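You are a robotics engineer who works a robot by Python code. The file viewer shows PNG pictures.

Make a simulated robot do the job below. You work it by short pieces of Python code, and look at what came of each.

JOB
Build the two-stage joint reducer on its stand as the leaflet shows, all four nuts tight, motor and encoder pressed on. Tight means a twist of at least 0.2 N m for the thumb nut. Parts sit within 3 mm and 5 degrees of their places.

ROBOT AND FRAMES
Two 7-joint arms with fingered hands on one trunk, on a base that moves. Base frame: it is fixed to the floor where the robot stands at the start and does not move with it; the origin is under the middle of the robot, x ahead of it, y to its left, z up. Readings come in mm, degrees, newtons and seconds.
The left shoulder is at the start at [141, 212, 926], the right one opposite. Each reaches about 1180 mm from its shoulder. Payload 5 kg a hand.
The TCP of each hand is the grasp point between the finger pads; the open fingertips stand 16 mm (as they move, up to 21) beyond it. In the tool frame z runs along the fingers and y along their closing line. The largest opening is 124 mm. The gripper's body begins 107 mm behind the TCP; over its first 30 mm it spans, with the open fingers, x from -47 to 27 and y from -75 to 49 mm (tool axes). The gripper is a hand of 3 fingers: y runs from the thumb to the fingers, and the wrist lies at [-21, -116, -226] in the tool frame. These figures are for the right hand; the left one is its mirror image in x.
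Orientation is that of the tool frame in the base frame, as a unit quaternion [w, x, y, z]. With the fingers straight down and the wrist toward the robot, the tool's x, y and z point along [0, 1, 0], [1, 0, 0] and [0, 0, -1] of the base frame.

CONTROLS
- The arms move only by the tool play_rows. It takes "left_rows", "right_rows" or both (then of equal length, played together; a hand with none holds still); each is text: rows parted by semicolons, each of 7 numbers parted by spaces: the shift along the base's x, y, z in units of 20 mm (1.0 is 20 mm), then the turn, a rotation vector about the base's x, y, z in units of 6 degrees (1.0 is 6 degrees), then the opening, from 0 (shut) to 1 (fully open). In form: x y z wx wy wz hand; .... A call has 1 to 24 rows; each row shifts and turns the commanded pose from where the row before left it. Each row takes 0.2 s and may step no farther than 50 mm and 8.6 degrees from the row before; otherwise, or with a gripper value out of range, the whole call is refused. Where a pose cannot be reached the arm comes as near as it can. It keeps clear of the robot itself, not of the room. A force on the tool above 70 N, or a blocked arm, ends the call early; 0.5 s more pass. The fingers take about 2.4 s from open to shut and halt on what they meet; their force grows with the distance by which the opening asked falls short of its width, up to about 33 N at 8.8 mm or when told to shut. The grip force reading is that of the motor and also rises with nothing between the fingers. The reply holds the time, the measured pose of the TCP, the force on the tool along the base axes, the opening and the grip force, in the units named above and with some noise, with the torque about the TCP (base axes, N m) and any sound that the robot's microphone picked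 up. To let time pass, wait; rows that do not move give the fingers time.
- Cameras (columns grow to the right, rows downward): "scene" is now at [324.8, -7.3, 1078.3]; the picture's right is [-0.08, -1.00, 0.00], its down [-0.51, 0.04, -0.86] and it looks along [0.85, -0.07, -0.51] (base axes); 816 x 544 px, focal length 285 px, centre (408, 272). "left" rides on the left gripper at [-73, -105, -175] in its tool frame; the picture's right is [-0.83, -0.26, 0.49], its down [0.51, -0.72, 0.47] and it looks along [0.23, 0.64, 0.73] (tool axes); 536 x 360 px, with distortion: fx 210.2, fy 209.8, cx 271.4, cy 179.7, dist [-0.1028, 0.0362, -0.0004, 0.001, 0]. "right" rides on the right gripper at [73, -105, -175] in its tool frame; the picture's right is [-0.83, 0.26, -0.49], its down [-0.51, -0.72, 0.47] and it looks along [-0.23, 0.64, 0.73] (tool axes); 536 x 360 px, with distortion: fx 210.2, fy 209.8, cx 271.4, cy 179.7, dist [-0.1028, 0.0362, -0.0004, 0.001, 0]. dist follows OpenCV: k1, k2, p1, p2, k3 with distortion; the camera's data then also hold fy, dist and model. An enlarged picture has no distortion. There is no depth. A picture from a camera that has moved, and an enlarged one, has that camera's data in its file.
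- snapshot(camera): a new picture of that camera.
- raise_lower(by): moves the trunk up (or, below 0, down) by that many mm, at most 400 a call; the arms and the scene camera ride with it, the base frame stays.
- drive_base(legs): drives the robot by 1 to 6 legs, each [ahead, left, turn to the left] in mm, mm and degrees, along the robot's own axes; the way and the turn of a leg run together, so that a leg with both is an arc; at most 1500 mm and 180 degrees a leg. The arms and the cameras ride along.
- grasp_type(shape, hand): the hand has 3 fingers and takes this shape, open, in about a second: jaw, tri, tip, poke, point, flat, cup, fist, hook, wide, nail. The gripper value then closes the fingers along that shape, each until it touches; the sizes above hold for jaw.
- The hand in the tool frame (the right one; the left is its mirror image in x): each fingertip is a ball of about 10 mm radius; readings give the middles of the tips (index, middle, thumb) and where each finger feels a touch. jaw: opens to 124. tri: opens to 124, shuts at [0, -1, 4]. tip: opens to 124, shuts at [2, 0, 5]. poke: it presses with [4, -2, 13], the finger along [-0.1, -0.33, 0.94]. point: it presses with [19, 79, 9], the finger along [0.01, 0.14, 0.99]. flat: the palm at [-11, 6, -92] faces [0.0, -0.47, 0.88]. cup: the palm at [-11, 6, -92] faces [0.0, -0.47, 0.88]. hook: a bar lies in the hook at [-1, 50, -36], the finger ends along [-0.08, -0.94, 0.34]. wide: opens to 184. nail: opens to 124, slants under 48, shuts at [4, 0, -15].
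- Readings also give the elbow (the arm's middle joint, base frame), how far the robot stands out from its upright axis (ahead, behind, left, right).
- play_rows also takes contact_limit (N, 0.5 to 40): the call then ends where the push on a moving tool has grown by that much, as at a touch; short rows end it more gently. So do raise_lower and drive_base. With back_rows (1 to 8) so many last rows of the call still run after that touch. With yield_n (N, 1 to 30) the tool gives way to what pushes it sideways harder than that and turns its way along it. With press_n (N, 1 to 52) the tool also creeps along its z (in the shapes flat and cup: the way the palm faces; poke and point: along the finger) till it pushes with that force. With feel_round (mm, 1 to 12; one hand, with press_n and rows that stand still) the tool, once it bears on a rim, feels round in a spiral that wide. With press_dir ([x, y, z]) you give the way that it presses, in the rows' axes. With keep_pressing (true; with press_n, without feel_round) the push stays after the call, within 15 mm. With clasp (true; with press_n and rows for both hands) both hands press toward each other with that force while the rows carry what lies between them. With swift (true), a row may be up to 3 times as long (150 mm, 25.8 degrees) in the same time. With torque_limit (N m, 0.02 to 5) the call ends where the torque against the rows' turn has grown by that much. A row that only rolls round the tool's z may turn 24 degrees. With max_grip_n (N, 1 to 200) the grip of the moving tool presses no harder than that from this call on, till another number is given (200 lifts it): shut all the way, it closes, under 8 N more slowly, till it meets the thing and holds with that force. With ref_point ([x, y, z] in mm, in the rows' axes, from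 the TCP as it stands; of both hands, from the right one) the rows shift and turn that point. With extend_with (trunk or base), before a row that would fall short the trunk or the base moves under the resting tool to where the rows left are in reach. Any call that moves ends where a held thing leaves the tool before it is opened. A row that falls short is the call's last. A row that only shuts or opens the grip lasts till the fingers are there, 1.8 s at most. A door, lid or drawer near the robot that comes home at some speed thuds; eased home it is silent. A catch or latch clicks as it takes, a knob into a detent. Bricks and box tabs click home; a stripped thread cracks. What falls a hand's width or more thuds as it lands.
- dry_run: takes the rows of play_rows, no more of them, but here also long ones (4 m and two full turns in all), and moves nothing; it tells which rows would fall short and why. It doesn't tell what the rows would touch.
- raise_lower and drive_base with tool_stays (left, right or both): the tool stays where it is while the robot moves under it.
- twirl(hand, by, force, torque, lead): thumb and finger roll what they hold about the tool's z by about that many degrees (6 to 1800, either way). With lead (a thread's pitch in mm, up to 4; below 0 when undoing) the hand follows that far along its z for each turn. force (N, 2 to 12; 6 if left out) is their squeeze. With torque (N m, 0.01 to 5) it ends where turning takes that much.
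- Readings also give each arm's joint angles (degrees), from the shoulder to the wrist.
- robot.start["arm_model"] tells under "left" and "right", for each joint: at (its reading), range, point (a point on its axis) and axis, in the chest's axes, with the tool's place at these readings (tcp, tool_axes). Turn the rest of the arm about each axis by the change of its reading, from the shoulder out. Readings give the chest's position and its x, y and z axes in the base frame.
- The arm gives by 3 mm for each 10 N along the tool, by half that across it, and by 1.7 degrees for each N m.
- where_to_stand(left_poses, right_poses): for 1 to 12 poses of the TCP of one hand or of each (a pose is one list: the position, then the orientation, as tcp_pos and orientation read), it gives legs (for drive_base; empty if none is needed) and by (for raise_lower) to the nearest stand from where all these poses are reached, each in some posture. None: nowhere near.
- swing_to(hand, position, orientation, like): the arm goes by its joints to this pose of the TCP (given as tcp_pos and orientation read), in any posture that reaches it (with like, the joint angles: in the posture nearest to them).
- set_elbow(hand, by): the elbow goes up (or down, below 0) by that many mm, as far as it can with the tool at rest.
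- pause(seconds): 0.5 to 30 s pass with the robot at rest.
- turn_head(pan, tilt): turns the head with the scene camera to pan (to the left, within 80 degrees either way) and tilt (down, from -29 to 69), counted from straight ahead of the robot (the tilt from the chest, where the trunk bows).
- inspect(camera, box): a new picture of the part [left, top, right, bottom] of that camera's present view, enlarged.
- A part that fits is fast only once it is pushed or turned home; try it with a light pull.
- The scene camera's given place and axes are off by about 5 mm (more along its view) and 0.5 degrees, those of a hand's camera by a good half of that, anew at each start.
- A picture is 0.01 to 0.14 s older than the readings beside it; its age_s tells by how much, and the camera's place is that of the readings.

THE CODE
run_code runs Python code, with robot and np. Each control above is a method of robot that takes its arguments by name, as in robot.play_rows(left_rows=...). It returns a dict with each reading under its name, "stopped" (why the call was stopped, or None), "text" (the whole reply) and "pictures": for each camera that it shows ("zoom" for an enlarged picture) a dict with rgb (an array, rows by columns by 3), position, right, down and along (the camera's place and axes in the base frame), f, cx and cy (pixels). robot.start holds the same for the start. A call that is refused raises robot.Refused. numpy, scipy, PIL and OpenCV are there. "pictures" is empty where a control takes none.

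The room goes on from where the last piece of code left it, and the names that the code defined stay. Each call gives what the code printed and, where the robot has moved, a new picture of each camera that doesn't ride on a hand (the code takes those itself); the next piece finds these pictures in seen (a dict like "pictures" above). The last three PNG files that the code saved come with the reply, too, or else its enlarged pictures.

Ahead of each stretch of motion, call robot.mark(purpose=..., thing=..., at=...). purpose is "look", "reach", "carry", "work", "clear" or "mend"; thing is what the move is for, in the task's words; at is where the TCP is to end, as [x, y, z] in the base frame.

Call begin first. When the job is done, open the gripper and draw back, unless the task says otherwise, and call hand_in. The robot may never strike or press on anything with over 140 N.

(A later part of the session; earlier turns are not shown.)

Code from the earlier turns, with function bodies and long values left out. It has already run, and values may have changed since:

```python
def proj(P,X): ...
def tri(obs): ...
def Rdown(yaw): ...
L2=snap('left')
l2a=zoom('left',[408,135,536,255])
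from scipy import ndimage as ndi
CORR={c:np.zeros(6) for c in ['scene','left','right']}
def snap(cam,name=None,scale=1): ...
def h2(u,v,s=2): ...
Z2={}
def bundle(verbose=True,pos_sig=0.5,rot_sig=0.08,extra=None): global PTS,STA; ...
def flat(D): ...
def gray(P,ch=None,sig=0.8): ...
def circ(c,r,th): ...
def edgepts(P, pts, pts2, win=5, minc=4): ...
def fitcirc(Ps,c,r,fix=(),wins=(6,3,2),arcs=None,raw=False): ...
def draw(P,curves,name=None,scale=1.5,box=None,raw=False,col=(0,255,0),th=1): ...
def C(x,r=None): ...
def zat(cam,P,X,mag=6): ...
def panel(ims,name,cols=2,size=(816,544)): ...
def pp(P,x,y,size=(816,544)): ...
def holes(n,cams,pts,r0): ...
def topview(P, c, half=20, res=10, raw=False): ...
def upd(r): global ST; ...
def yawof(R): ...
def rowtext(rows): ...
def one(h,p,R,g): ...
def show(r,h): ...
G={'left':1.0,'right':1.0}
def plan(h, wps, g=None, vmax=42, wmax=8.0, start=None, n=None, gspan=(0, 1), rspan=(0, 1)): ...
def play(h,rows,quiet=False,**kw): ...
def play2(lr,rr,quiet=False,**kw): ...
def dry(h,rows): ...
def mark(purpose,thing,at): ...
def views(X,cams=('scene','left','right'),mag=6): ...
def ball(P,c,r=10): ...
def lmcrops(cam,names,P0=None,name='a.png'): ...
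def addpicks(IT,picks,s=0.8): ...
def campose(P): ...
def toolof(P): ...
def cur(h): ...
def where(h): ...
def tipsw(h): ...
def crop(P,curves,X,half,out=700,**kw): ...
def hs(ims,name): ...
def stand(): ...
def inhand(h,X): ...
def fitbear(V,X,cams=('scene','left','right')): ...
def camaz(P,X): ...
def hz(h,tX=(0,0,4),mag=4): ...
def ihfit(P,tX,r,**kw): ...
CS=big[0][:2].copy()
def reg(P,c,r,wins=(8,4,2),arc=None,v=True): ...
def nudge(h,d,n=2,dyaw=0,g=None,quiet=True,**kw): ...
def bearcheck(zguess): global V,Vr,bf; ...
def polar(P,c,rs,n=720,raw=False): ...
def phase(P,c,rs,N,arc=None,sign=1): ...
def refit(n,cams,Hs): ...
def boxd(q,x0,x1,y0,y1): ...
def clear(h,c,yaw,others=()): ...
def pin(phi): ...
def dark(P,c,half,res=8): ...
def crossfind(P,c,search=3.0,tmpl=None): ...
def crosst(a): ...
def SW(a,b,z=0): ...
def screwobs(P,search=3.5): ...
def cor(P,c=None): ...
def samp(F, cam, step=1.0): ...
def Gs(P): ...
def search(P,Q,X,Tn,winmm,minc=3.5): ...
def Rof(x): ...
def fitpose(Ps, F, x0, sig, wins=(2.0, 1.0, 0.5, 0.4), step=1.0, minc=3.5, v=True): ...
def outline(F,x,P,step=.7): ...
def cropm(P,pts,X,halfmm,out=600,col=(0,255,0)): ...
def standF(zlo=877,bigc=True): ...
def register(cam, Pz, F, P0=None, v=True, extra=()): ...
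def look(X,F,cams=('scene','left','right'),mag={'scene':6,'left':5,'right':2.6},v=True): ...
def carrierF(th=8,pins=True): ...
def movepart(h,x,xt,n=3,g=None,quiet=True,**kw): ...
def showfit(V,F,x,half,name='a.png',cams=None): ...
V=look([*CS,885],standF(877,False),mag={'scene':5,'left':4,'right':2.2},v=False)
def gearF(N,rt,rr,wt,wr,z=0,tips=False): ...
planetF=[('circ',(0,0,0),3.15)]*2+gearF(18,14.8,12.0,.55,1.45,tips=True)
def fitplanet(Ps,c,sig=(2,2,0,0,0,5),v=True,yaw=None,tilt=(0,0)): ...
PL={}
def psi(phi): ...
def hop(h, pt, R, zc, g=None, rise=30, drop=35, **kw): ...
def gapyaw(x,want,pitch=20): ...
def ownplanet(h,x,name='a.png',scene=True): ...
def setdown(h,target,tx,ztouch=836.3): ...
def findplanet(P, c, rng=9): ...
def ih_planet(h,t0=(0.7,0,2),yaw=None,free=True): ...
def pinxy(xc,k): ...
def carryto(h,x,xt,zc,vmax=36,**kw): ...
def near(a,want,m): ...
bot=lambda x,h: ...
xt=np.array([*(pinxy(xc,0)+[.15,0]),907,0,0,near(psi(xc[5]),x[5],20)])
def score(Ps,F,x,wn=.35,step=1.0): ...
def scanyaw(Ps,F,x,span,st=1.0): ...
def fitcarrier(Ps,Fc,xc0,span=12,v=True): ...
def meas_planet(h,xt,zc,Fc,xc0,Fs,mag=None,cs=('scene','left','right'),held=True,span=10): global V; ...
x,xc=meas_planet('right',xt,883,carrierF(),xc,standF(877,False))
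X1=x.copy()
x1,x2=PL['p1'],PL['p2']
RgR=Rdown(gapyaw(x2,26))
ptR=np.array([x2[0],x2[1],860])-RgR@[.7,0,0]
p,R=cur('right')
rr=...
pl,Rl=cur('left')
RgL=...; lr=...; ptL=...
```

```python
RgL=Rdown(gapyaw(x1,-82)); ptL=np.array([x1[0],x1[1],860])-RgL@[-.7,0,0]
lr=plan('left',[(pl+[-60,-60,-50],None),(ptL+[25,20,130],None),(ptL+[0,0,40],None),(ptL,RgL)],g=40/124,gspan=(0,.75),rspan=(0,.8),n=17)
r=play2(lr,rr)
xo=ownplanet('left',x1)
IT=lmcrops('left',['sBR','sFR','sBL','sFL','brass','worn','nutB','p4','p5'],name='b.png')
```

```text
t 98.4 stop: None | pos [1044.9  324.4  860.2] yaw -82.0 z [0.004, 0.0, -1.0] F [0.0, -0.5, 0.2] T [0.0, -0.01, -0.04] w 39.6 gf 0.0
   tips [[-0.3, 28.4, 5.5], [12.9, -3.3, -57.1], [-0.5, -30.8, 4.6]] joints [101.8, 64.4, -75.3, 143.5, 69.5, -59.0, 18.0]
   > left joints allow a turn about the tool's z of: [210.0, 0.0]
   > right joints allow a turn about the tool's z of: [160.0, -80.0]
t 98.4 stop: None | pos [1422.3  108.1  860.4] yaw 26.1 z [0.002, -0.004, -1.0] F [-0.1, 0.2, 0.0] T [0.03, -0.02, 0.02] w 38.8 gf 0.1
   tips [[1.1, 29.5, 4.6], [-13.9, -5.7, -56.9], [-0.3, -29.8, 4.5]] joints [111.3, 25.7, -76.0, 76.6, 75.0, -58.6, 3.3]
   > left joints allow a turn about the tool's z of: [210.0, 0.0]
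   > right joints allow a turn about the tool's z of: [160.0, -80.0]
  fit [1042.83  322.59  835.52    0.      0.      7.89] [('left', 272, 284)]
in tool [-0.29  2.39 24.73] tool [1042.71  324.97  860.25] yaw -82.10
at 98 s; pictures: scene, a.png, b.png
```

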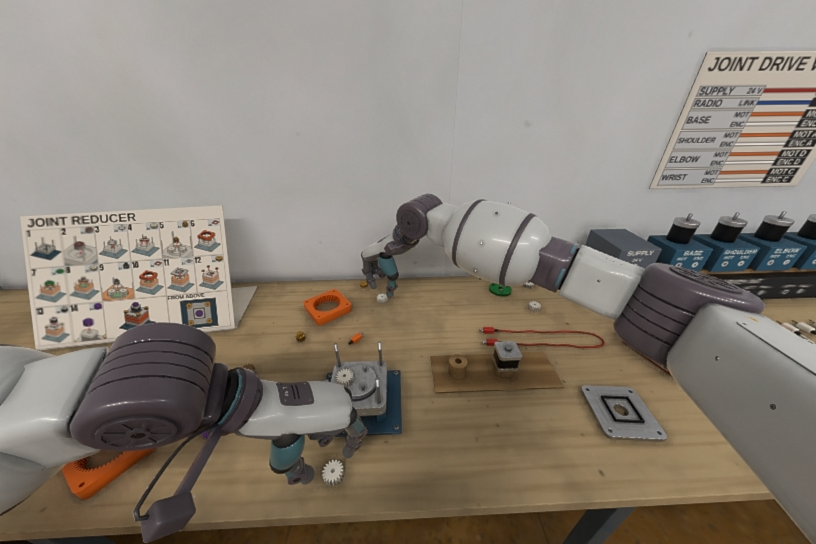

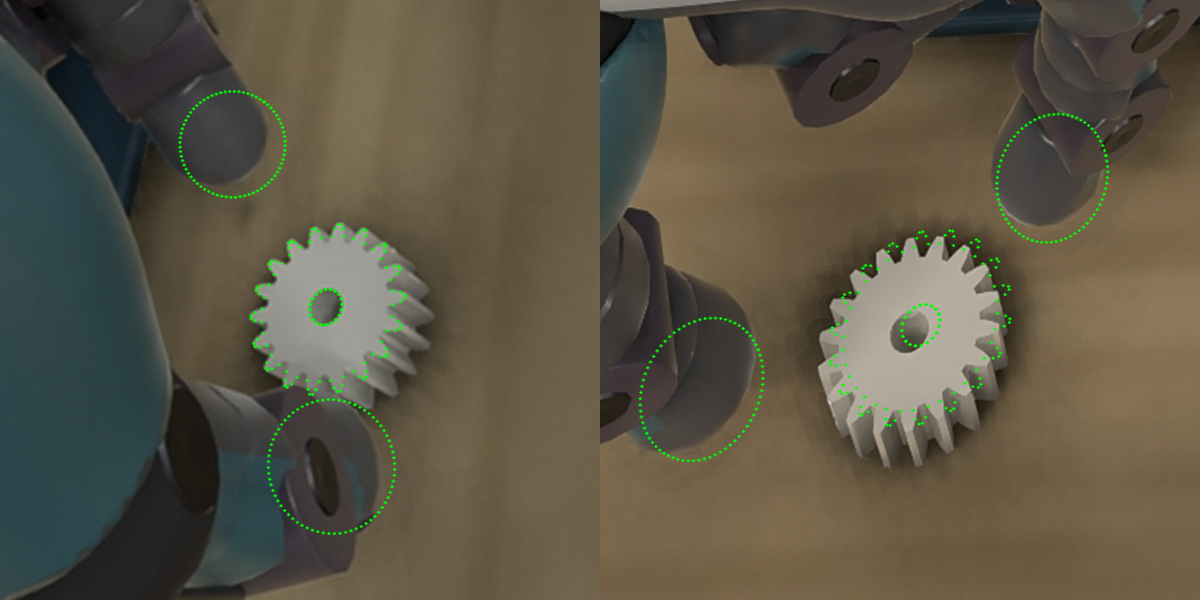

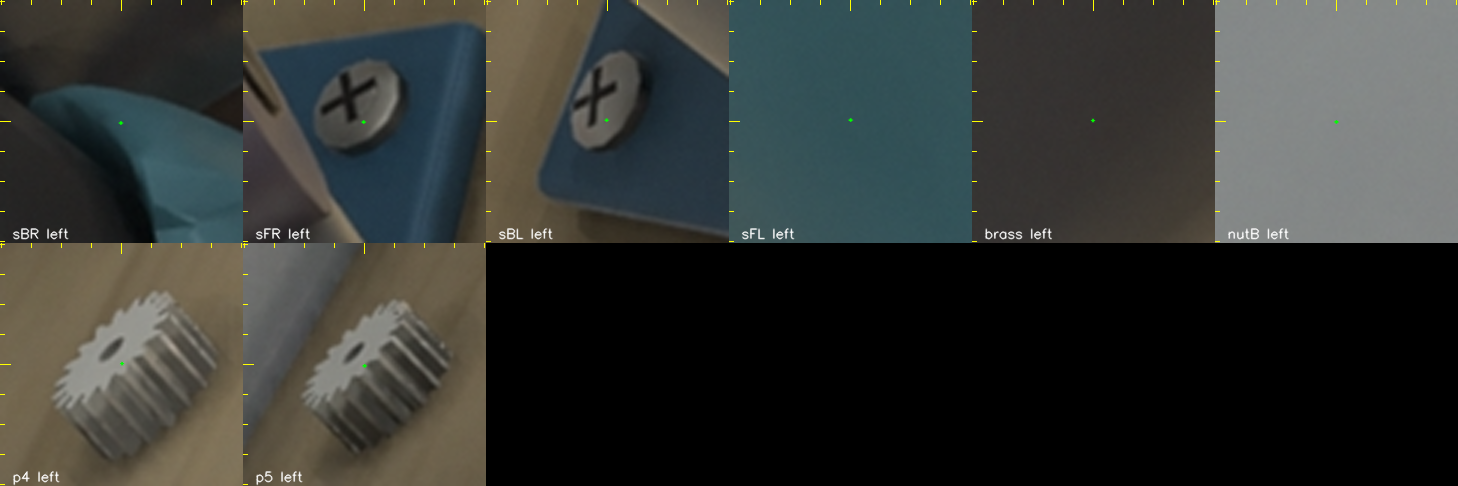

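```python
dl=np.array([2.3,2.0,0]); CORR['left'][:3]+=dl
for P in [v for k,v in Z2.items() if k[1]=='left']+[l2a,L2]:
    P['dc']=np.r_[-campose(P)[1]@dl,0,0,0]
xo=ownplanet('left',x1,'b.png')
r=setdown('left',xo,(-0.7,-0.5)); where('left')
r=play('left',[[0,0,.5/20,0,0,0,G['left']],[0,0,0,0,0,0,0],[0,0,0,0,0,0,0],[0,0,0,0,0,0,0]],max_grip_n=5); where('left')
xa,za=ih_planet('left',(-.7,0,2))
hs([cropm(za,outline(planetF,xa,za,.6),xa[:3],30),cropm(zat('scene',snap('scene'),xa[:3],6),None,xa[:3],45)],'a.png')
```

```text
fit [1040.77  325.47  835.52    0.      0.      7.89] [('left', 282, 288)]
in tool [-1.94 -0.75 24.73] tool [1042.71  324.97  860.25] yaw -82.10
t 100.5 stop: stopped in row 3 (left hand): the force on the tool changed by as much as was asked; the commanded pose now lies on the row's line, as far along as the tool got | pos [1043.3  324.   836.7] yaw -82.0 z [0.006, 0.002, -1.0] F [0.8, 0.5, -0.8] T [0.04, 0.03, 0.02] w 39.6 gf 0.1
   tips [[-0.3, 28.4, 5.5], [12.9, -3.3, -57.1], [-0.5, -30.8, 4.6]] joints [99.3, 64.2, -76.3, 143.1, 66.1, -57.8, 17.9]
   > left_touch: [[-5.3, 31.6, 17.0], -, -]
   > left joints allow a turn about the tool's z of: [210.0, 0.0]
   > stopped in row 3 (left hand): the force on the tool changed by as much as was asked; the commanded pose now lies on the row's line, as far along as the tool got
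left tool [1042.95  322.74  835.74] yaw -82.11 z [0.0047, 0.0018, -1.0]
t 102.8 stop: None | pos [1043.6  323.9  837.4] yaw -82.0 z [0.006, 0.002, -1.0] F [0.7, -0.2, 0.3] T [0.01, 0.02, 0.02] w 25.5 gf 5.2
   tips [[-2.3, 20.3, 5.5], [11.7, -3.9, -67.8], [0.0, -22.0, 2.7]] joints [99.4, 64.2, -76.3, 143.1, 66.2, -57.9, 17.9]
   > left_mean force: [0.09, -0.02, 0.24]
   > left_touch: [[-1.6, 12.3, 5.7], -, [0.1, -14.2, 6.2]]
   > right_mean force: [0.16, -0.18, 0.24]
   > left joints allow a turn about the tool's z of: [210.0, 0.0]
left tool [1042.69  323.57  836.98] yaw -82.05 z [0.0044, 0.0033, -1.0]
  fit [1040.96  326.57  834.42   -0.62   -0.18    5.12] [('left', 213, 226)]
in tool [-1.31 -3.2   2.56] yaw rel 7.2
at 103 s; pictures: scene, b.png, a.png
```

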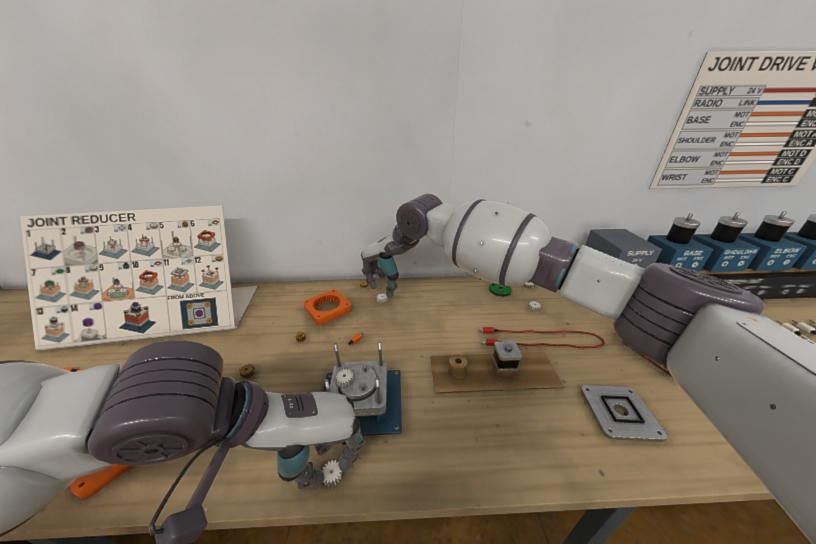

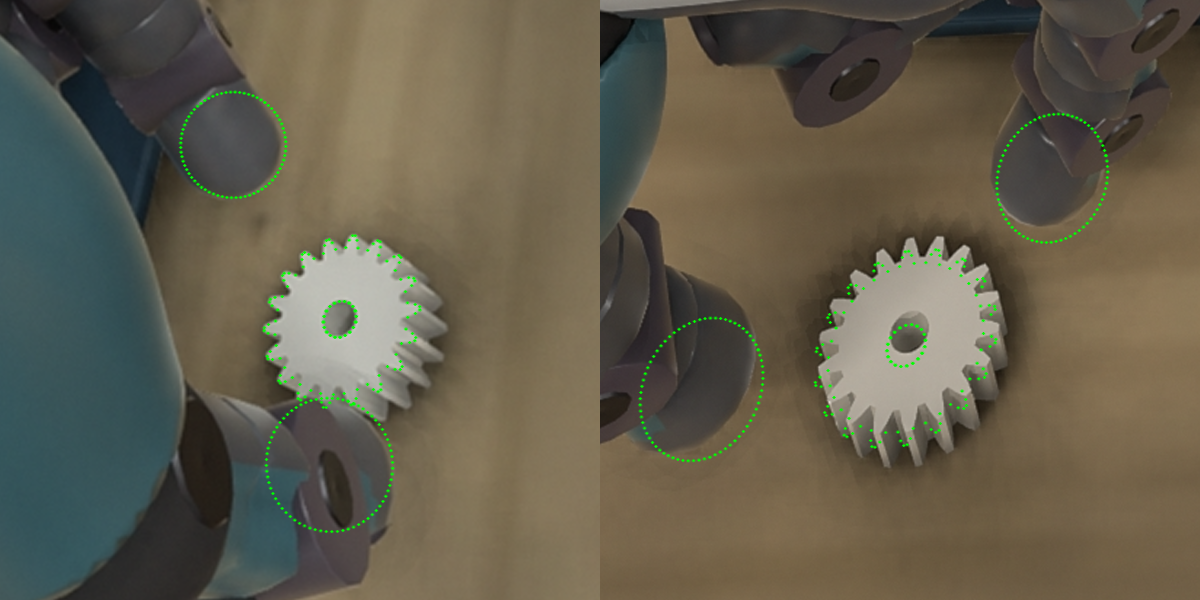

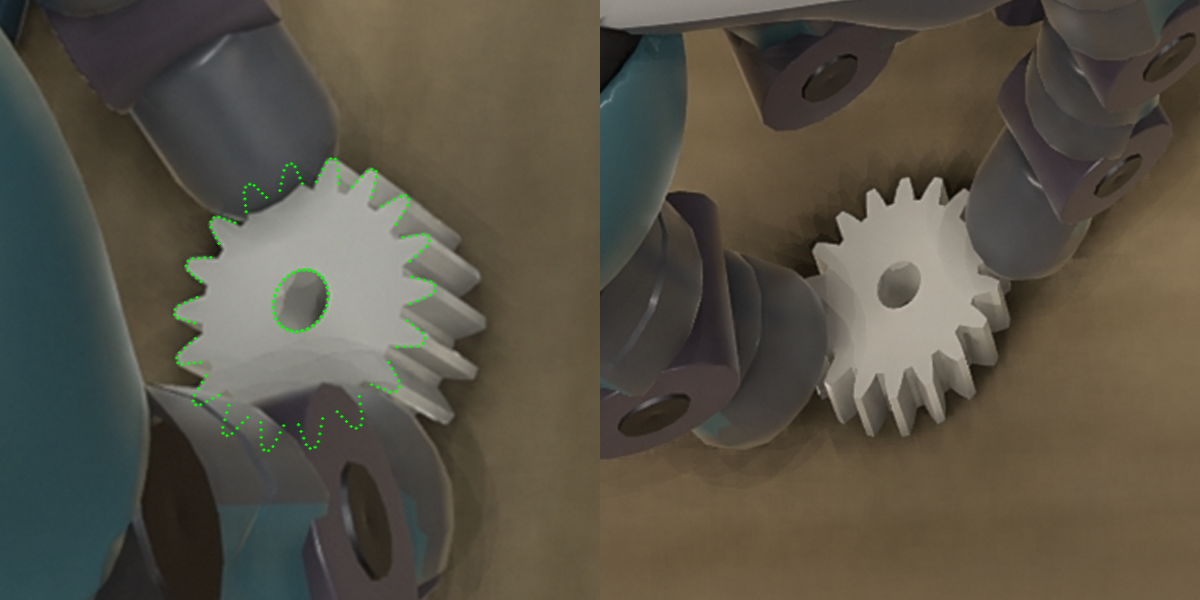

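```python
mark('carry','planet gear',[*pinxy(xc,1),898])
p,R=cur('left'); yt=near(X1[5],xa[5]+(-60-yawof(R)),20)
xt=np.array([*pinxy(xc,1),908.5,0,0,yt])
r=play('left',[[0,0,v/20,0,0,0,0] for v in (1.5,4)],quiet=True)
xa,za=ih_planet('left',(-1,-3,2))
r=carryto('left',xa,xt,958,rspan=(.25,.8))
x,xc=meas_planet('left',xt,883,carrierF(),xc,standF(877,False),cs=('scene','left'))
print('off',bot(x,12)[:2]-pinxy(xc,1),'bottom z',bot(x,12)[2])
panel([V['left0'],snap('right')],'b.png')
```

```text
fit [1039.52  325.92  840.05   -1.05   -0.19    5.34] [('left', 217, 224)]
in tool [-1.2  -2.99  3.04] yaw rel 7.5
rows 10 to [1124.17  247.6   911.48] yaw -57.0
DRY left hand would fall short: row 4 (row 4: joint 4 at its end (1 is at the shoulder); short by 11.0 mm and 2.0 degrees; another posture of the arm reaches the last pose; with extend_with the robot looks for a place from which the rows are in reach)
Traceback (most recent call last):
  File "code70", line 7, in <module>
    r=carryto('left',xa,xt,958,rspan=(.25,.8))
  File "code62", line 6, in carryto
    assert dry(h,rows)
           ~~~^^^^^^^^
AssertionError
at 104 s; pictures: scene, 634_zoom.png
```

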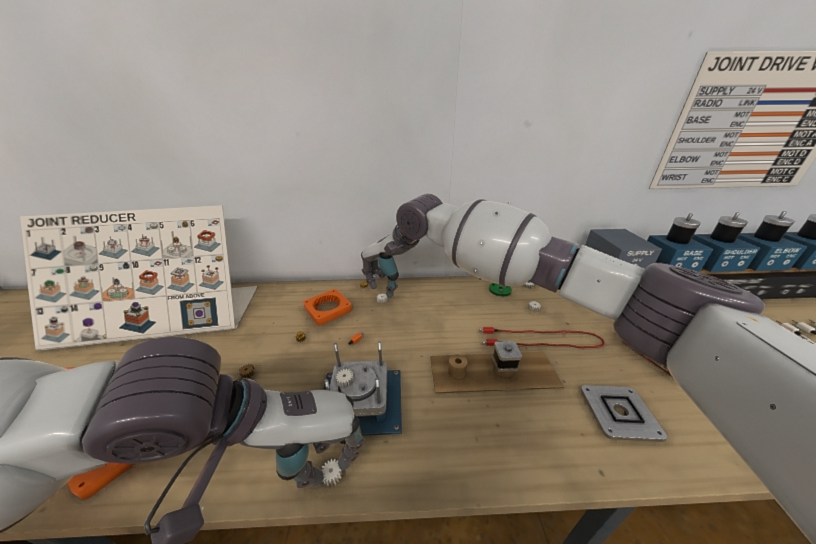

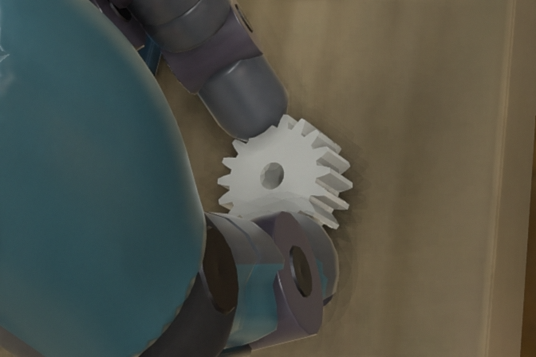

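```python
def target_tool(h,x,xt):
    p,R=cur(h); D=Rof(xt)@Rof(x).T; return np.array(xt[:3])+D@(p-x[:3]),D@R
p,R=cur('left'); pn,Rn=target_tool('left',xa,xt)
rows=plan('left',[(p+[8,-5,45],None),(p+[28,-28,100],None),(pn+[-12,12,46],None),(pn+[0,0,25],None),(pn,Rn)],vmax=30,rspan=(.45,.88))
print(len(rows)); assert dry('left',rows)
r=play('left',rows)
x,xc=meas_planet('left',xt,883,carrierF(),xc,standF(877,False),cs=('scene','left'))
print('off',bot(x,12)[:2]-pinxy(xc,1),'bottom z',bot(x,12)[2])
panel([V['left0'],snap('right')],'b.png')
```

```text
11
t 106.4 stop: None | pos [1126.6  246.3  911.7] yaw -56.8 z [-0.013, 0.015, -1.0] F [-0.9, -0.7, 0.2] T [0.02, 0.0, 0.02] w 25.0 gf 5.0
   tips [[-2.8, 16.6, 3.9], [12.4, -3.0, -68.7], [-2.0, -19.7, 2.5]] joints [108.9, 50.6, -73.5, 134.2, 61.4, -74.5, 46.3]
   > left joints allow a turn about the tool's z of: [220.0, -110.0]
  fit [1143.64  252.35  883.2     0.12    0.04   68.09] [('scene', 212, 252), ('left', 124, 228)]
  fit [1124.91  249.73  905.88   -7.91   -4.14   31.04] [('scene', 209, 228), ('left', 54, 225)]
off [ 4.36 -1.11] bottom z 894.0290320179112
at 106 s; pictures: scene, a.png, b.png
```

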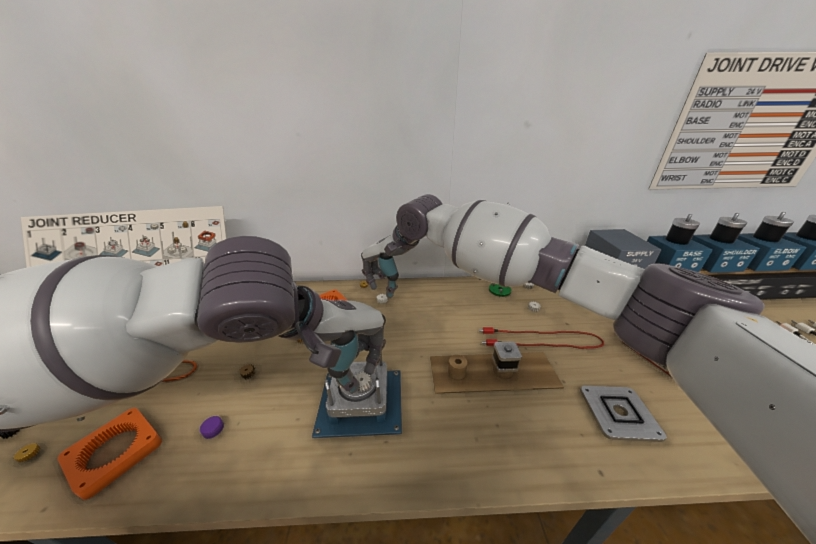

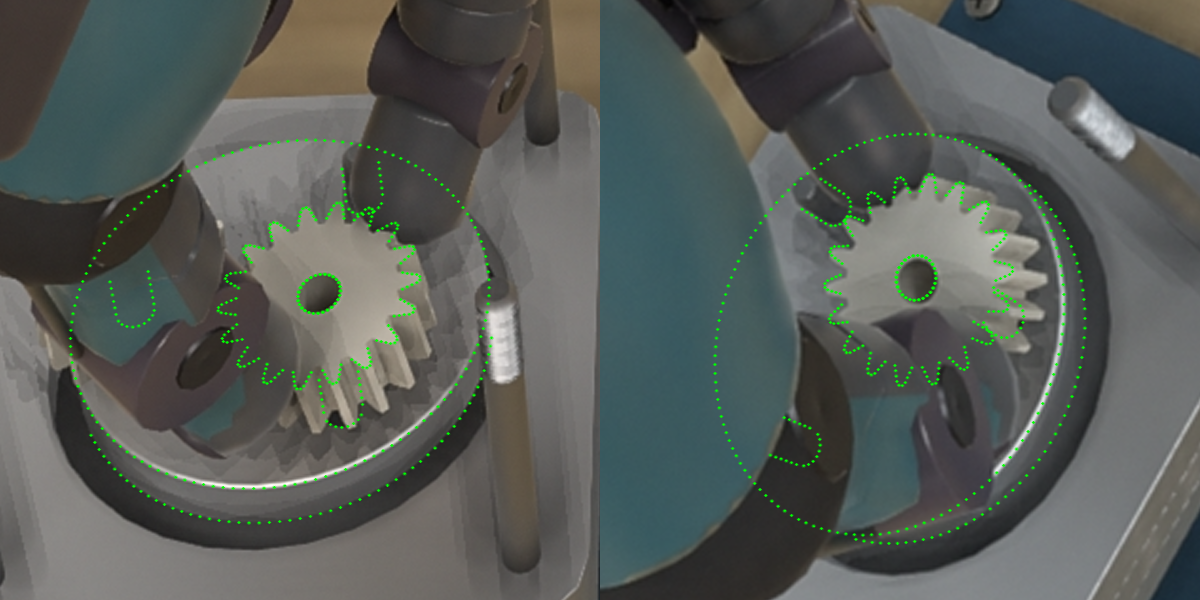

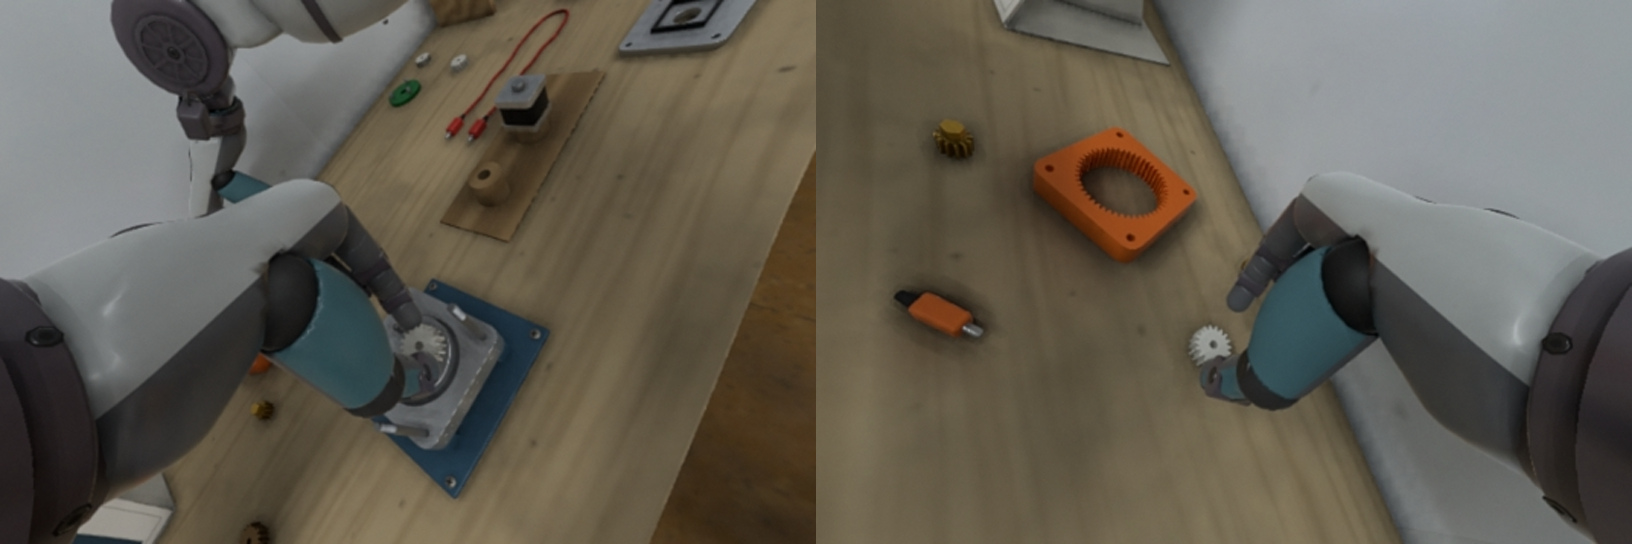

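```python
V=look([*CS,890],standF(877,False),cams=('scene','left'),mag={'scene':5,'left':2.5},v=False)
panel([V['scene'],V['left']],'a.png')
```

```text
at 106 s; pictures: a.png
```

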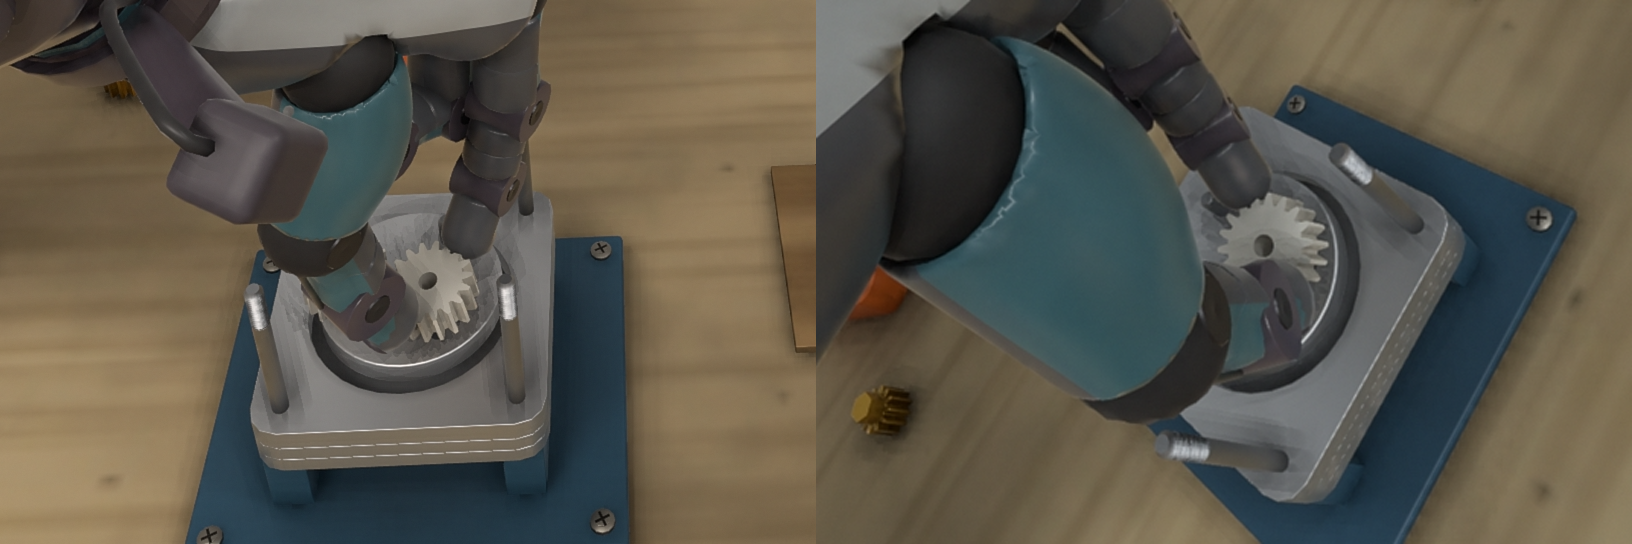

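```python
r=upd(robot.pause(seconds=0.5)); show(r,'left')
V=look([*CS,890],standF(877,False),cams=('scene','left'),mag={'scene':5,'left':2.5},v=False)
panel([V['scene'],V['left']],'a.png')
```

```text
t 106.9 stop: None | pos [1126.3  246.5  911.6] yaw -56.9 z [-0.011, 0.017, -1.0] F [0.5, 0.4, -0.2] T [0.01, 0.02, -0.02] w 17.3 gf 5.0
   tips [[-3.0, 13.7, 4.1], [12.4, -3.0, -68.7], [0.6, -16.5, 2.5]] joints [108.8, 50.6, -73.5, 134.2, 61.4, -74.5, 46.3]
   > left_mean force: [0.03, 0.19, 0.3]
   > right_mean force: [-0.24, 0.26, 0.09]
at 108 s; pictures: scene, a.png
```

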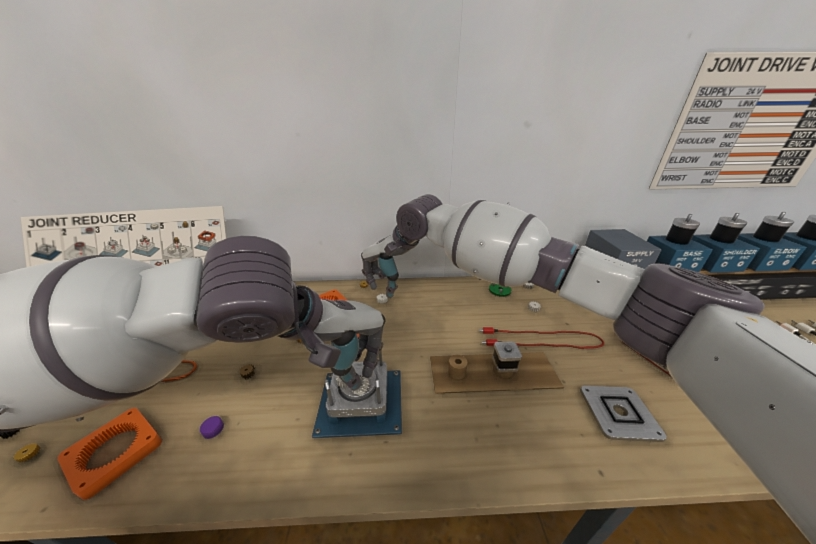

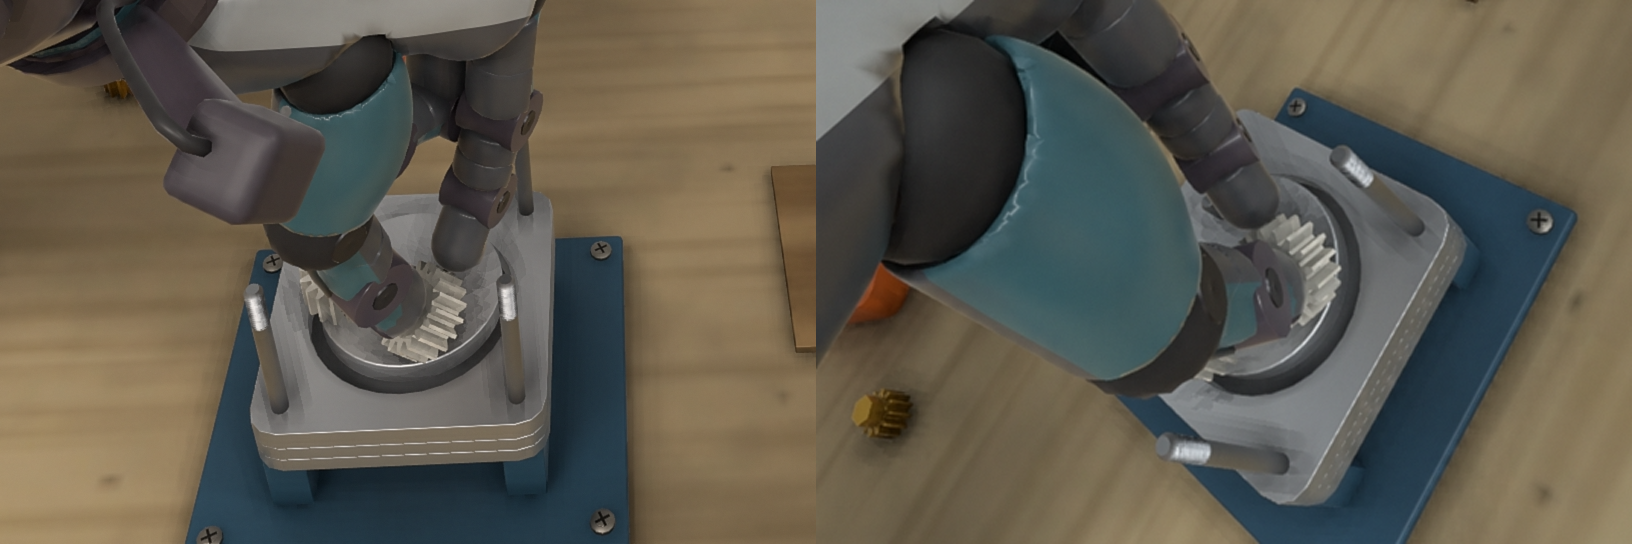

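```python
mark('mend','planet gear',[1126,246,935])
g0=18/124
r=play('left',[[0,0,.25,0,0,0,g0],[0,0,.45,0,0,0,g0],[0,0,.4,0,0,0,30/124],[0,0,.2,0,0,0,44/124],[0,0,0,0,0,0,44/124]])
V=look([*CS,890],standF(877,False),cams=('scene','left'),mag={'scene':6,'left':3.5},v=False)
hs([cropm(V[c],None,[1130,252,892],40,800) for c in ('scene','left')],'a.png')
```

```text
t 109.1 stop: None | pos [1125.6  248.   938.3] yaw -56.9 z [-0.011, 0.017, -1.0] F [0.3, 0.2, -0.1] T [-0.02, 0.01, 0.02] w 41.8 gf 0.2
   tips [[-1.4, 31.9, 5.4], [11.7, -4.7, -57.5], [-0.2, -32.6, 3.2]] joints [111.7, 50.5, -72.6, 134.2, 64.8, -75.7, 46.4]
   > left joints allow a turn about the tool's z of: [220.0, -120.0]
at 109 s; pictures: scene, a.png
```

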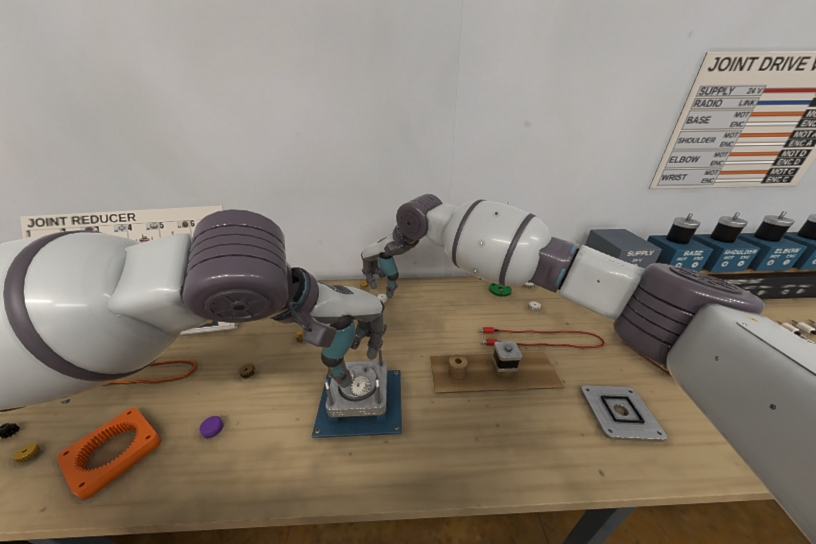

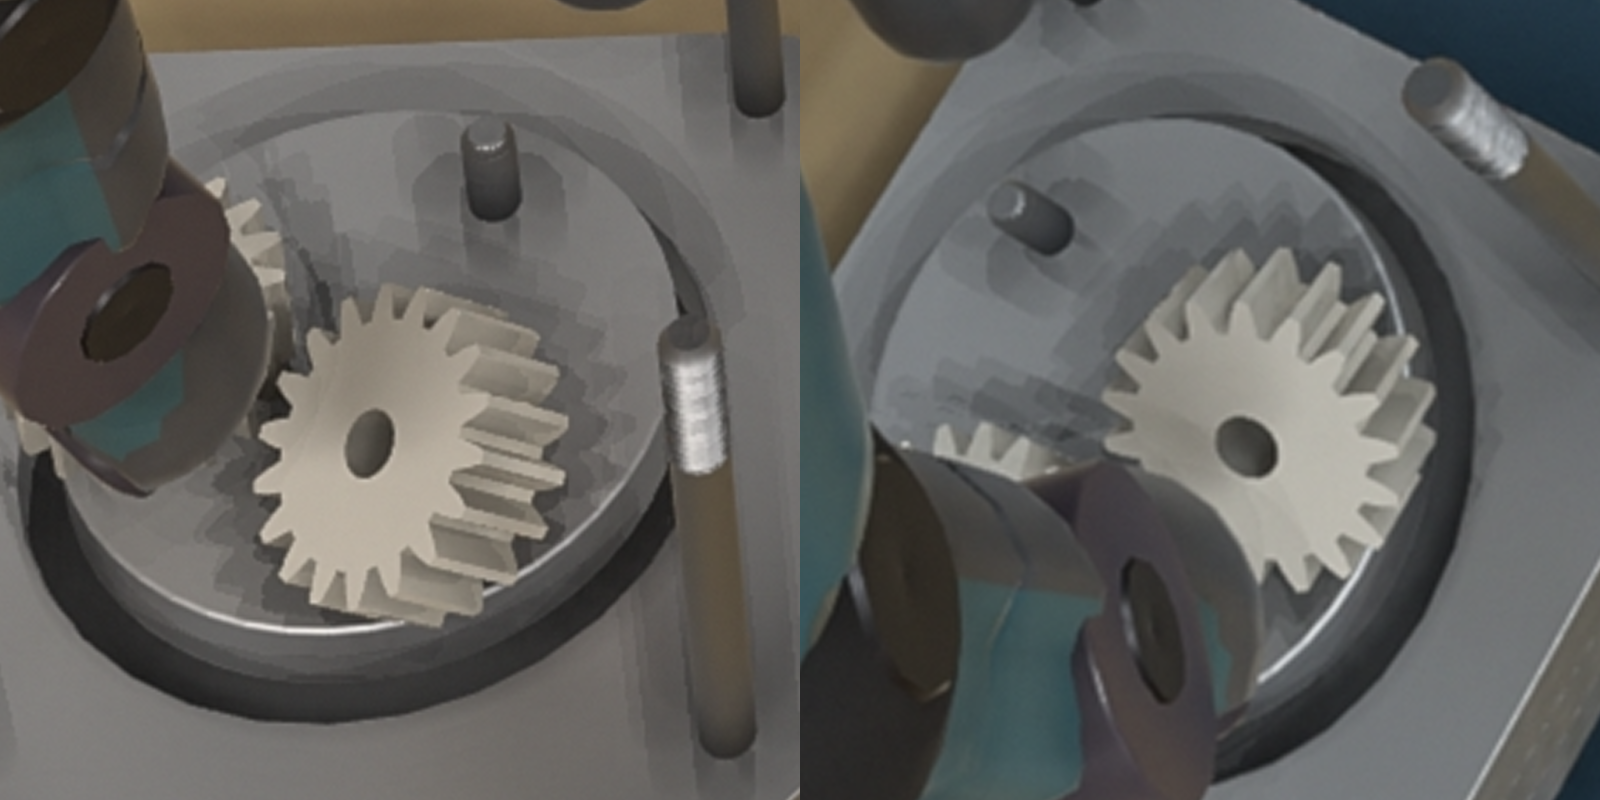

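```python
def uncrop(P,X,halfmm,out,x,y):
    Q=cor(P); half=halfmm*Q['f']/((np.array(X)-Q['position'])@Q['along']); c=proj(Q,X); k=out/(2*half)
    return Q,c[0]-half+(x%out)/k,c[1]-half+(y%out)/k
X0=[1130,252,892]
c,e=tri([uncrop(V['scene'],X0,40,800,370,443),uncrop(V['left'],X0,40,800,1246,446)]); print(c,e)
Ps=[V['scene'],V['left']]; best=[]
for tx in range(-50,-10,3):
    for ty in range(-30,31,3):
        for yw in range(0,20,3):
            x=np.r_[c,tx,ty,yw]; best.append((score(Ps,planetF,x,step=1.0),tx,ty,yw))
best.sort(reverse=True); print(best[:4])
xl=fitpose(Ps,planetF,np.r_[c,best[0][1:]],(2,2,2,6,6,5),wins=(1.2,.8,.5,.4),step=.5)
xc=fitcarrier(Ps,carrierF(),xc,15)
n=Rof(xl)[:,2]; print('normal',n,'tilt',np.degrees(np.arccos(n[2])),'towards',np.degrees(np.arctan2(n[1],n[0])),'centre',bot(xl,6),'bottom',bot(xl,12),'pins',[pinxy(xc,k) for k in range(3)])
hs([cropm(V[c],np.vstack([outline(planetF,xl,V[c],.5),outline(carrierF(),xc,V[c],1)]),X0,40,800) for c in ('scene','left')],'a.png')
```

```text
[1119.78  257.14  900.43] [0.02, 0.02]
[(np.float64(2514.8319507265337), -41, -6, 6), (np.float64(2447.0574942555163), -41, -9, 6), (np.float64(2346.1845139226903), -38, -6, 6), (np.float64(2312.4411393251794), -41, -3, 6)]
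  fit [1119.57  257.27  900.72  -40.28   -6.66    6.56] [('scene', 282, 294), ('left', 237, 250)]
  fit [1143.53  252.38  883.02    0.12    0.04   67.2 ] [('scene', 241, 283), ('left', 193, 233)]
normal [-0.11  0.65  0.76] tilt 40.830523281789134 towards 99.39302016800978 centre [1120.21  253.4   896.18] bottom [1120.85  249.53  891.64] pins [array([1152.23,  273.07]), array([1121.26,  249.56]), array([1157.1 ,  234.49])]
at 109 s; pictures: a.png
```

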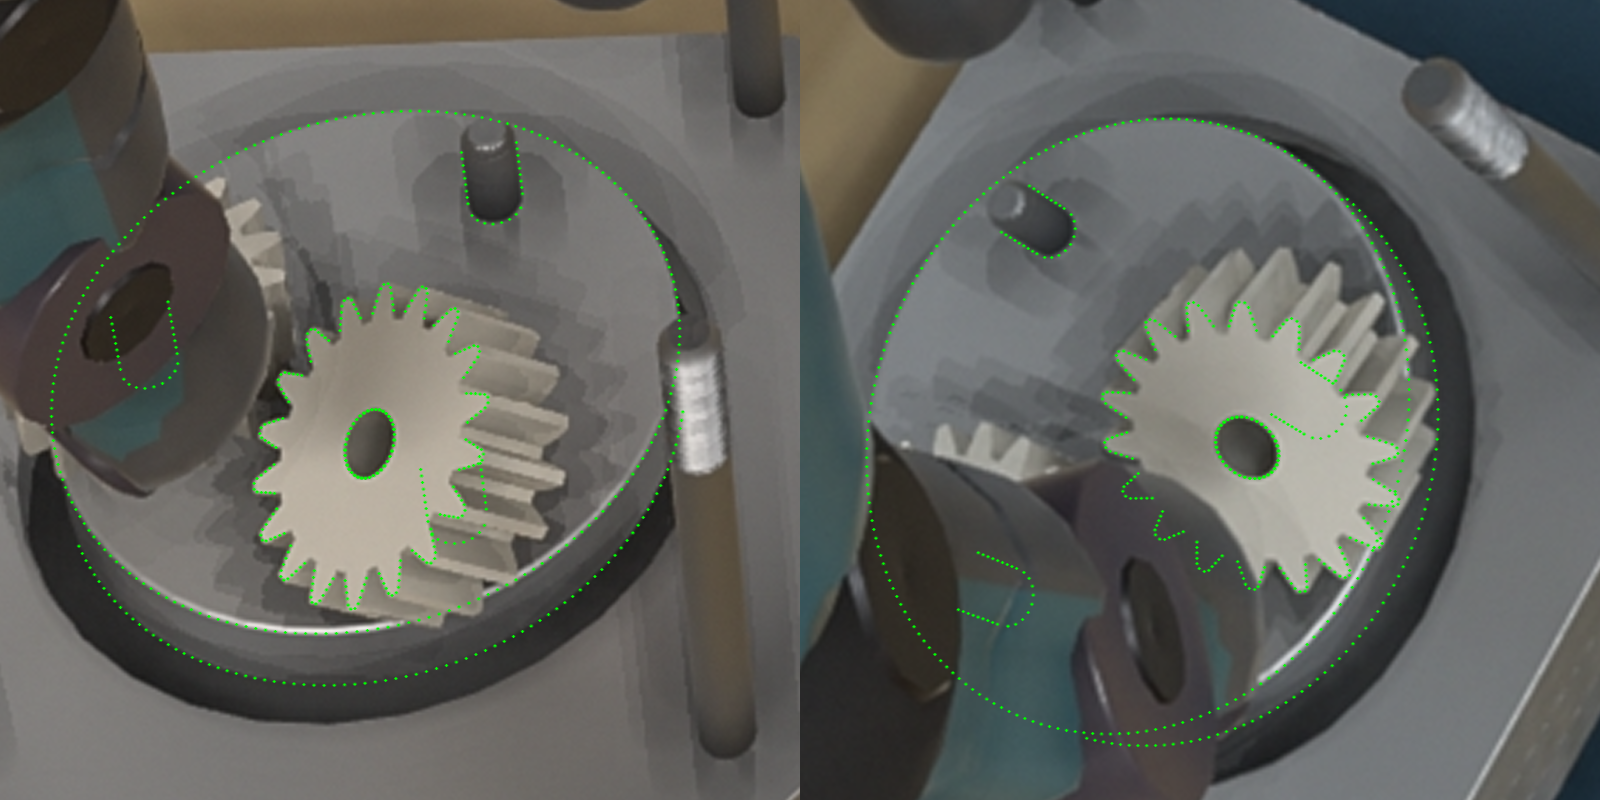

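```python
e=np.array([0.163,-0.987,0]); P1=np.array([*pinxy(xc,1),0])
dcl=V['left']['dc'][:3]; p,R=cur('left'); print(dcl)
tipi=np.array([-2.0,10.3,5.5])
def tcp_for_index(s,z): return P1+e*s+[0,0,z]-R@tipi-dcl
pa=tcp_for_index(-15,912.3); print(p,pa)
rows=plan('left',[(pa+[0,0,10],None),(pa,None)],g=0,gspan=(0,.3),n=7)
r=play('left',rows)
V=look([*CS,890],standF(877,False),cams=('scene','left'),mag={'scene':6,'left':3.5},v=False)
p,R=cur('left'); tw=tipsw('left')+V['left']['dc'][:3]; print('index',tw[0],(tw[0]-P1)@e,(tw[0]-P1)@np.cross(e,[0,0,1]))
hs([cropm(V[c],np.vstack([ball(V[c],tw[0],8.4),outline(planetF,xl,V[c],1)]),[1125,255,900],40,800) for c in ('scene','left')],'a.png')
```

```text
[1.91 1.03 2.44]
[1124.83  246.55  936.42] [1113.03  272.98  915.56]
t 110.9 stop: None | pos [1114.   274.7  914.6] yaw -56.9 z [-0.011, 0.017, -1.0] F [0.2, -1.0, -0.1] T [0.01, -0.02, 0.02] w 0.2 gf 0.9
   tips [[-3.9, 6.7, 5.8], [11.7, -4.7, -57.5], [0.5, -12.4, 4.4]] joints [108.9, 54.5, -72.7, 137.5, 62.8, -74.1, 46.1]
   > left joints allow a turn about the tool's z of: [220.0, -110.0]
index [1115.62  267.41  911.68] -18.53778149215521 2.648600545652965
at 111 s; pictures: scene, a.png
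```

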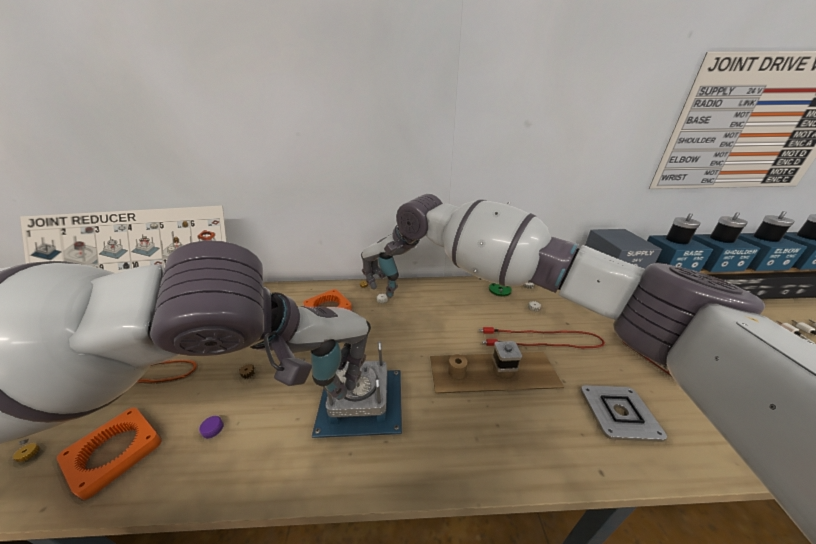

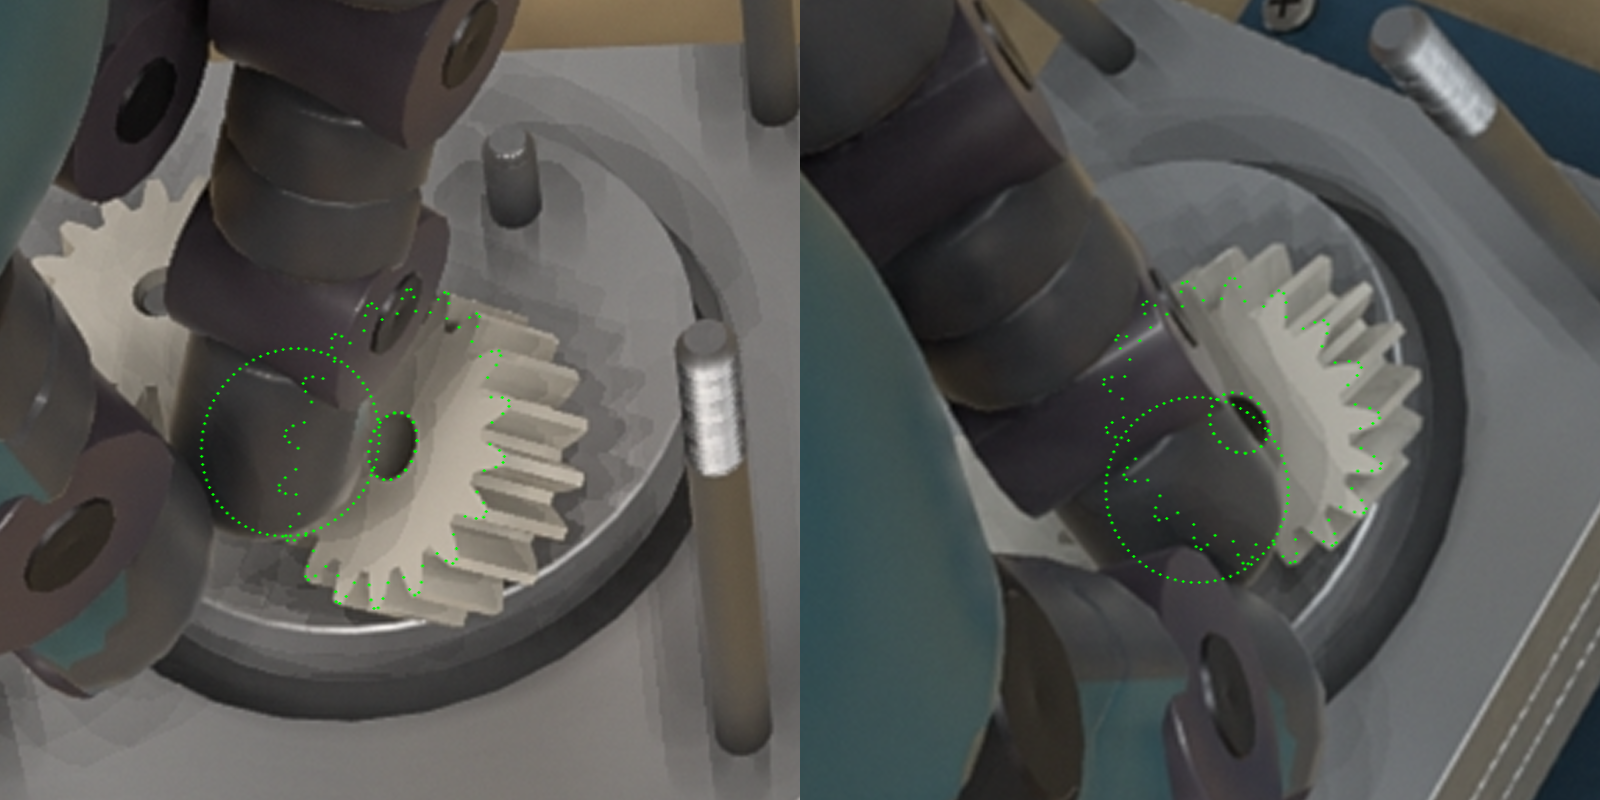

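```python
lat=np.cross(e,[0,0,1])
mark('mend','planet gear',p+e*21)
r=play('left',[[*((e*3.5-lat*1.1+[0,0,.4])/20),0,0,0,0]]*2+[[*(e*2.0/20),0,0,0,0]]*5,contact_limit=2.0)
V=look([*CS,890],standF(877,False),cams=('scene','left'),mag={'scene':6,'left':3.5},v=False)
tw=tipsw('left')+V['left']['dc'][:3]; print('index',tw[0],(tw[0]-P1)@e,(tw[0]-P1)@lat)
hs([cropm(V[c],np.vstack([ball(V[c],tw[0],8.4),outline(carrierF(),xc,V[c],1)]),[1125,255,900],40,800) for c in ('scene','left')],'a.png')
```

```text
t 112.8 stop: None | pos [1119.2  258.7  917.5] yaw -56.8 z [-0.015, 0.016, -1.0] F [-0.8, 0.4, -0.5] T [-0.04, 0.02, -0.01] w 0.2 gf 5.2
   tips [[-3.9, 4.5, 5.5], [12.2, -4.9, -57.8], [0.5, -12.4, 4.4]] joints [110.2, 52.1, -73.7, 135.9, 62.5, -74.5, 46.9]
   > left joints allow a turn about the tool's z of: [220.0, -110.0]
index [1118.56  252.45  913.15] -3.29316265796228 2.1893918374867396
at 115 s; pictures: scene, a.png
```

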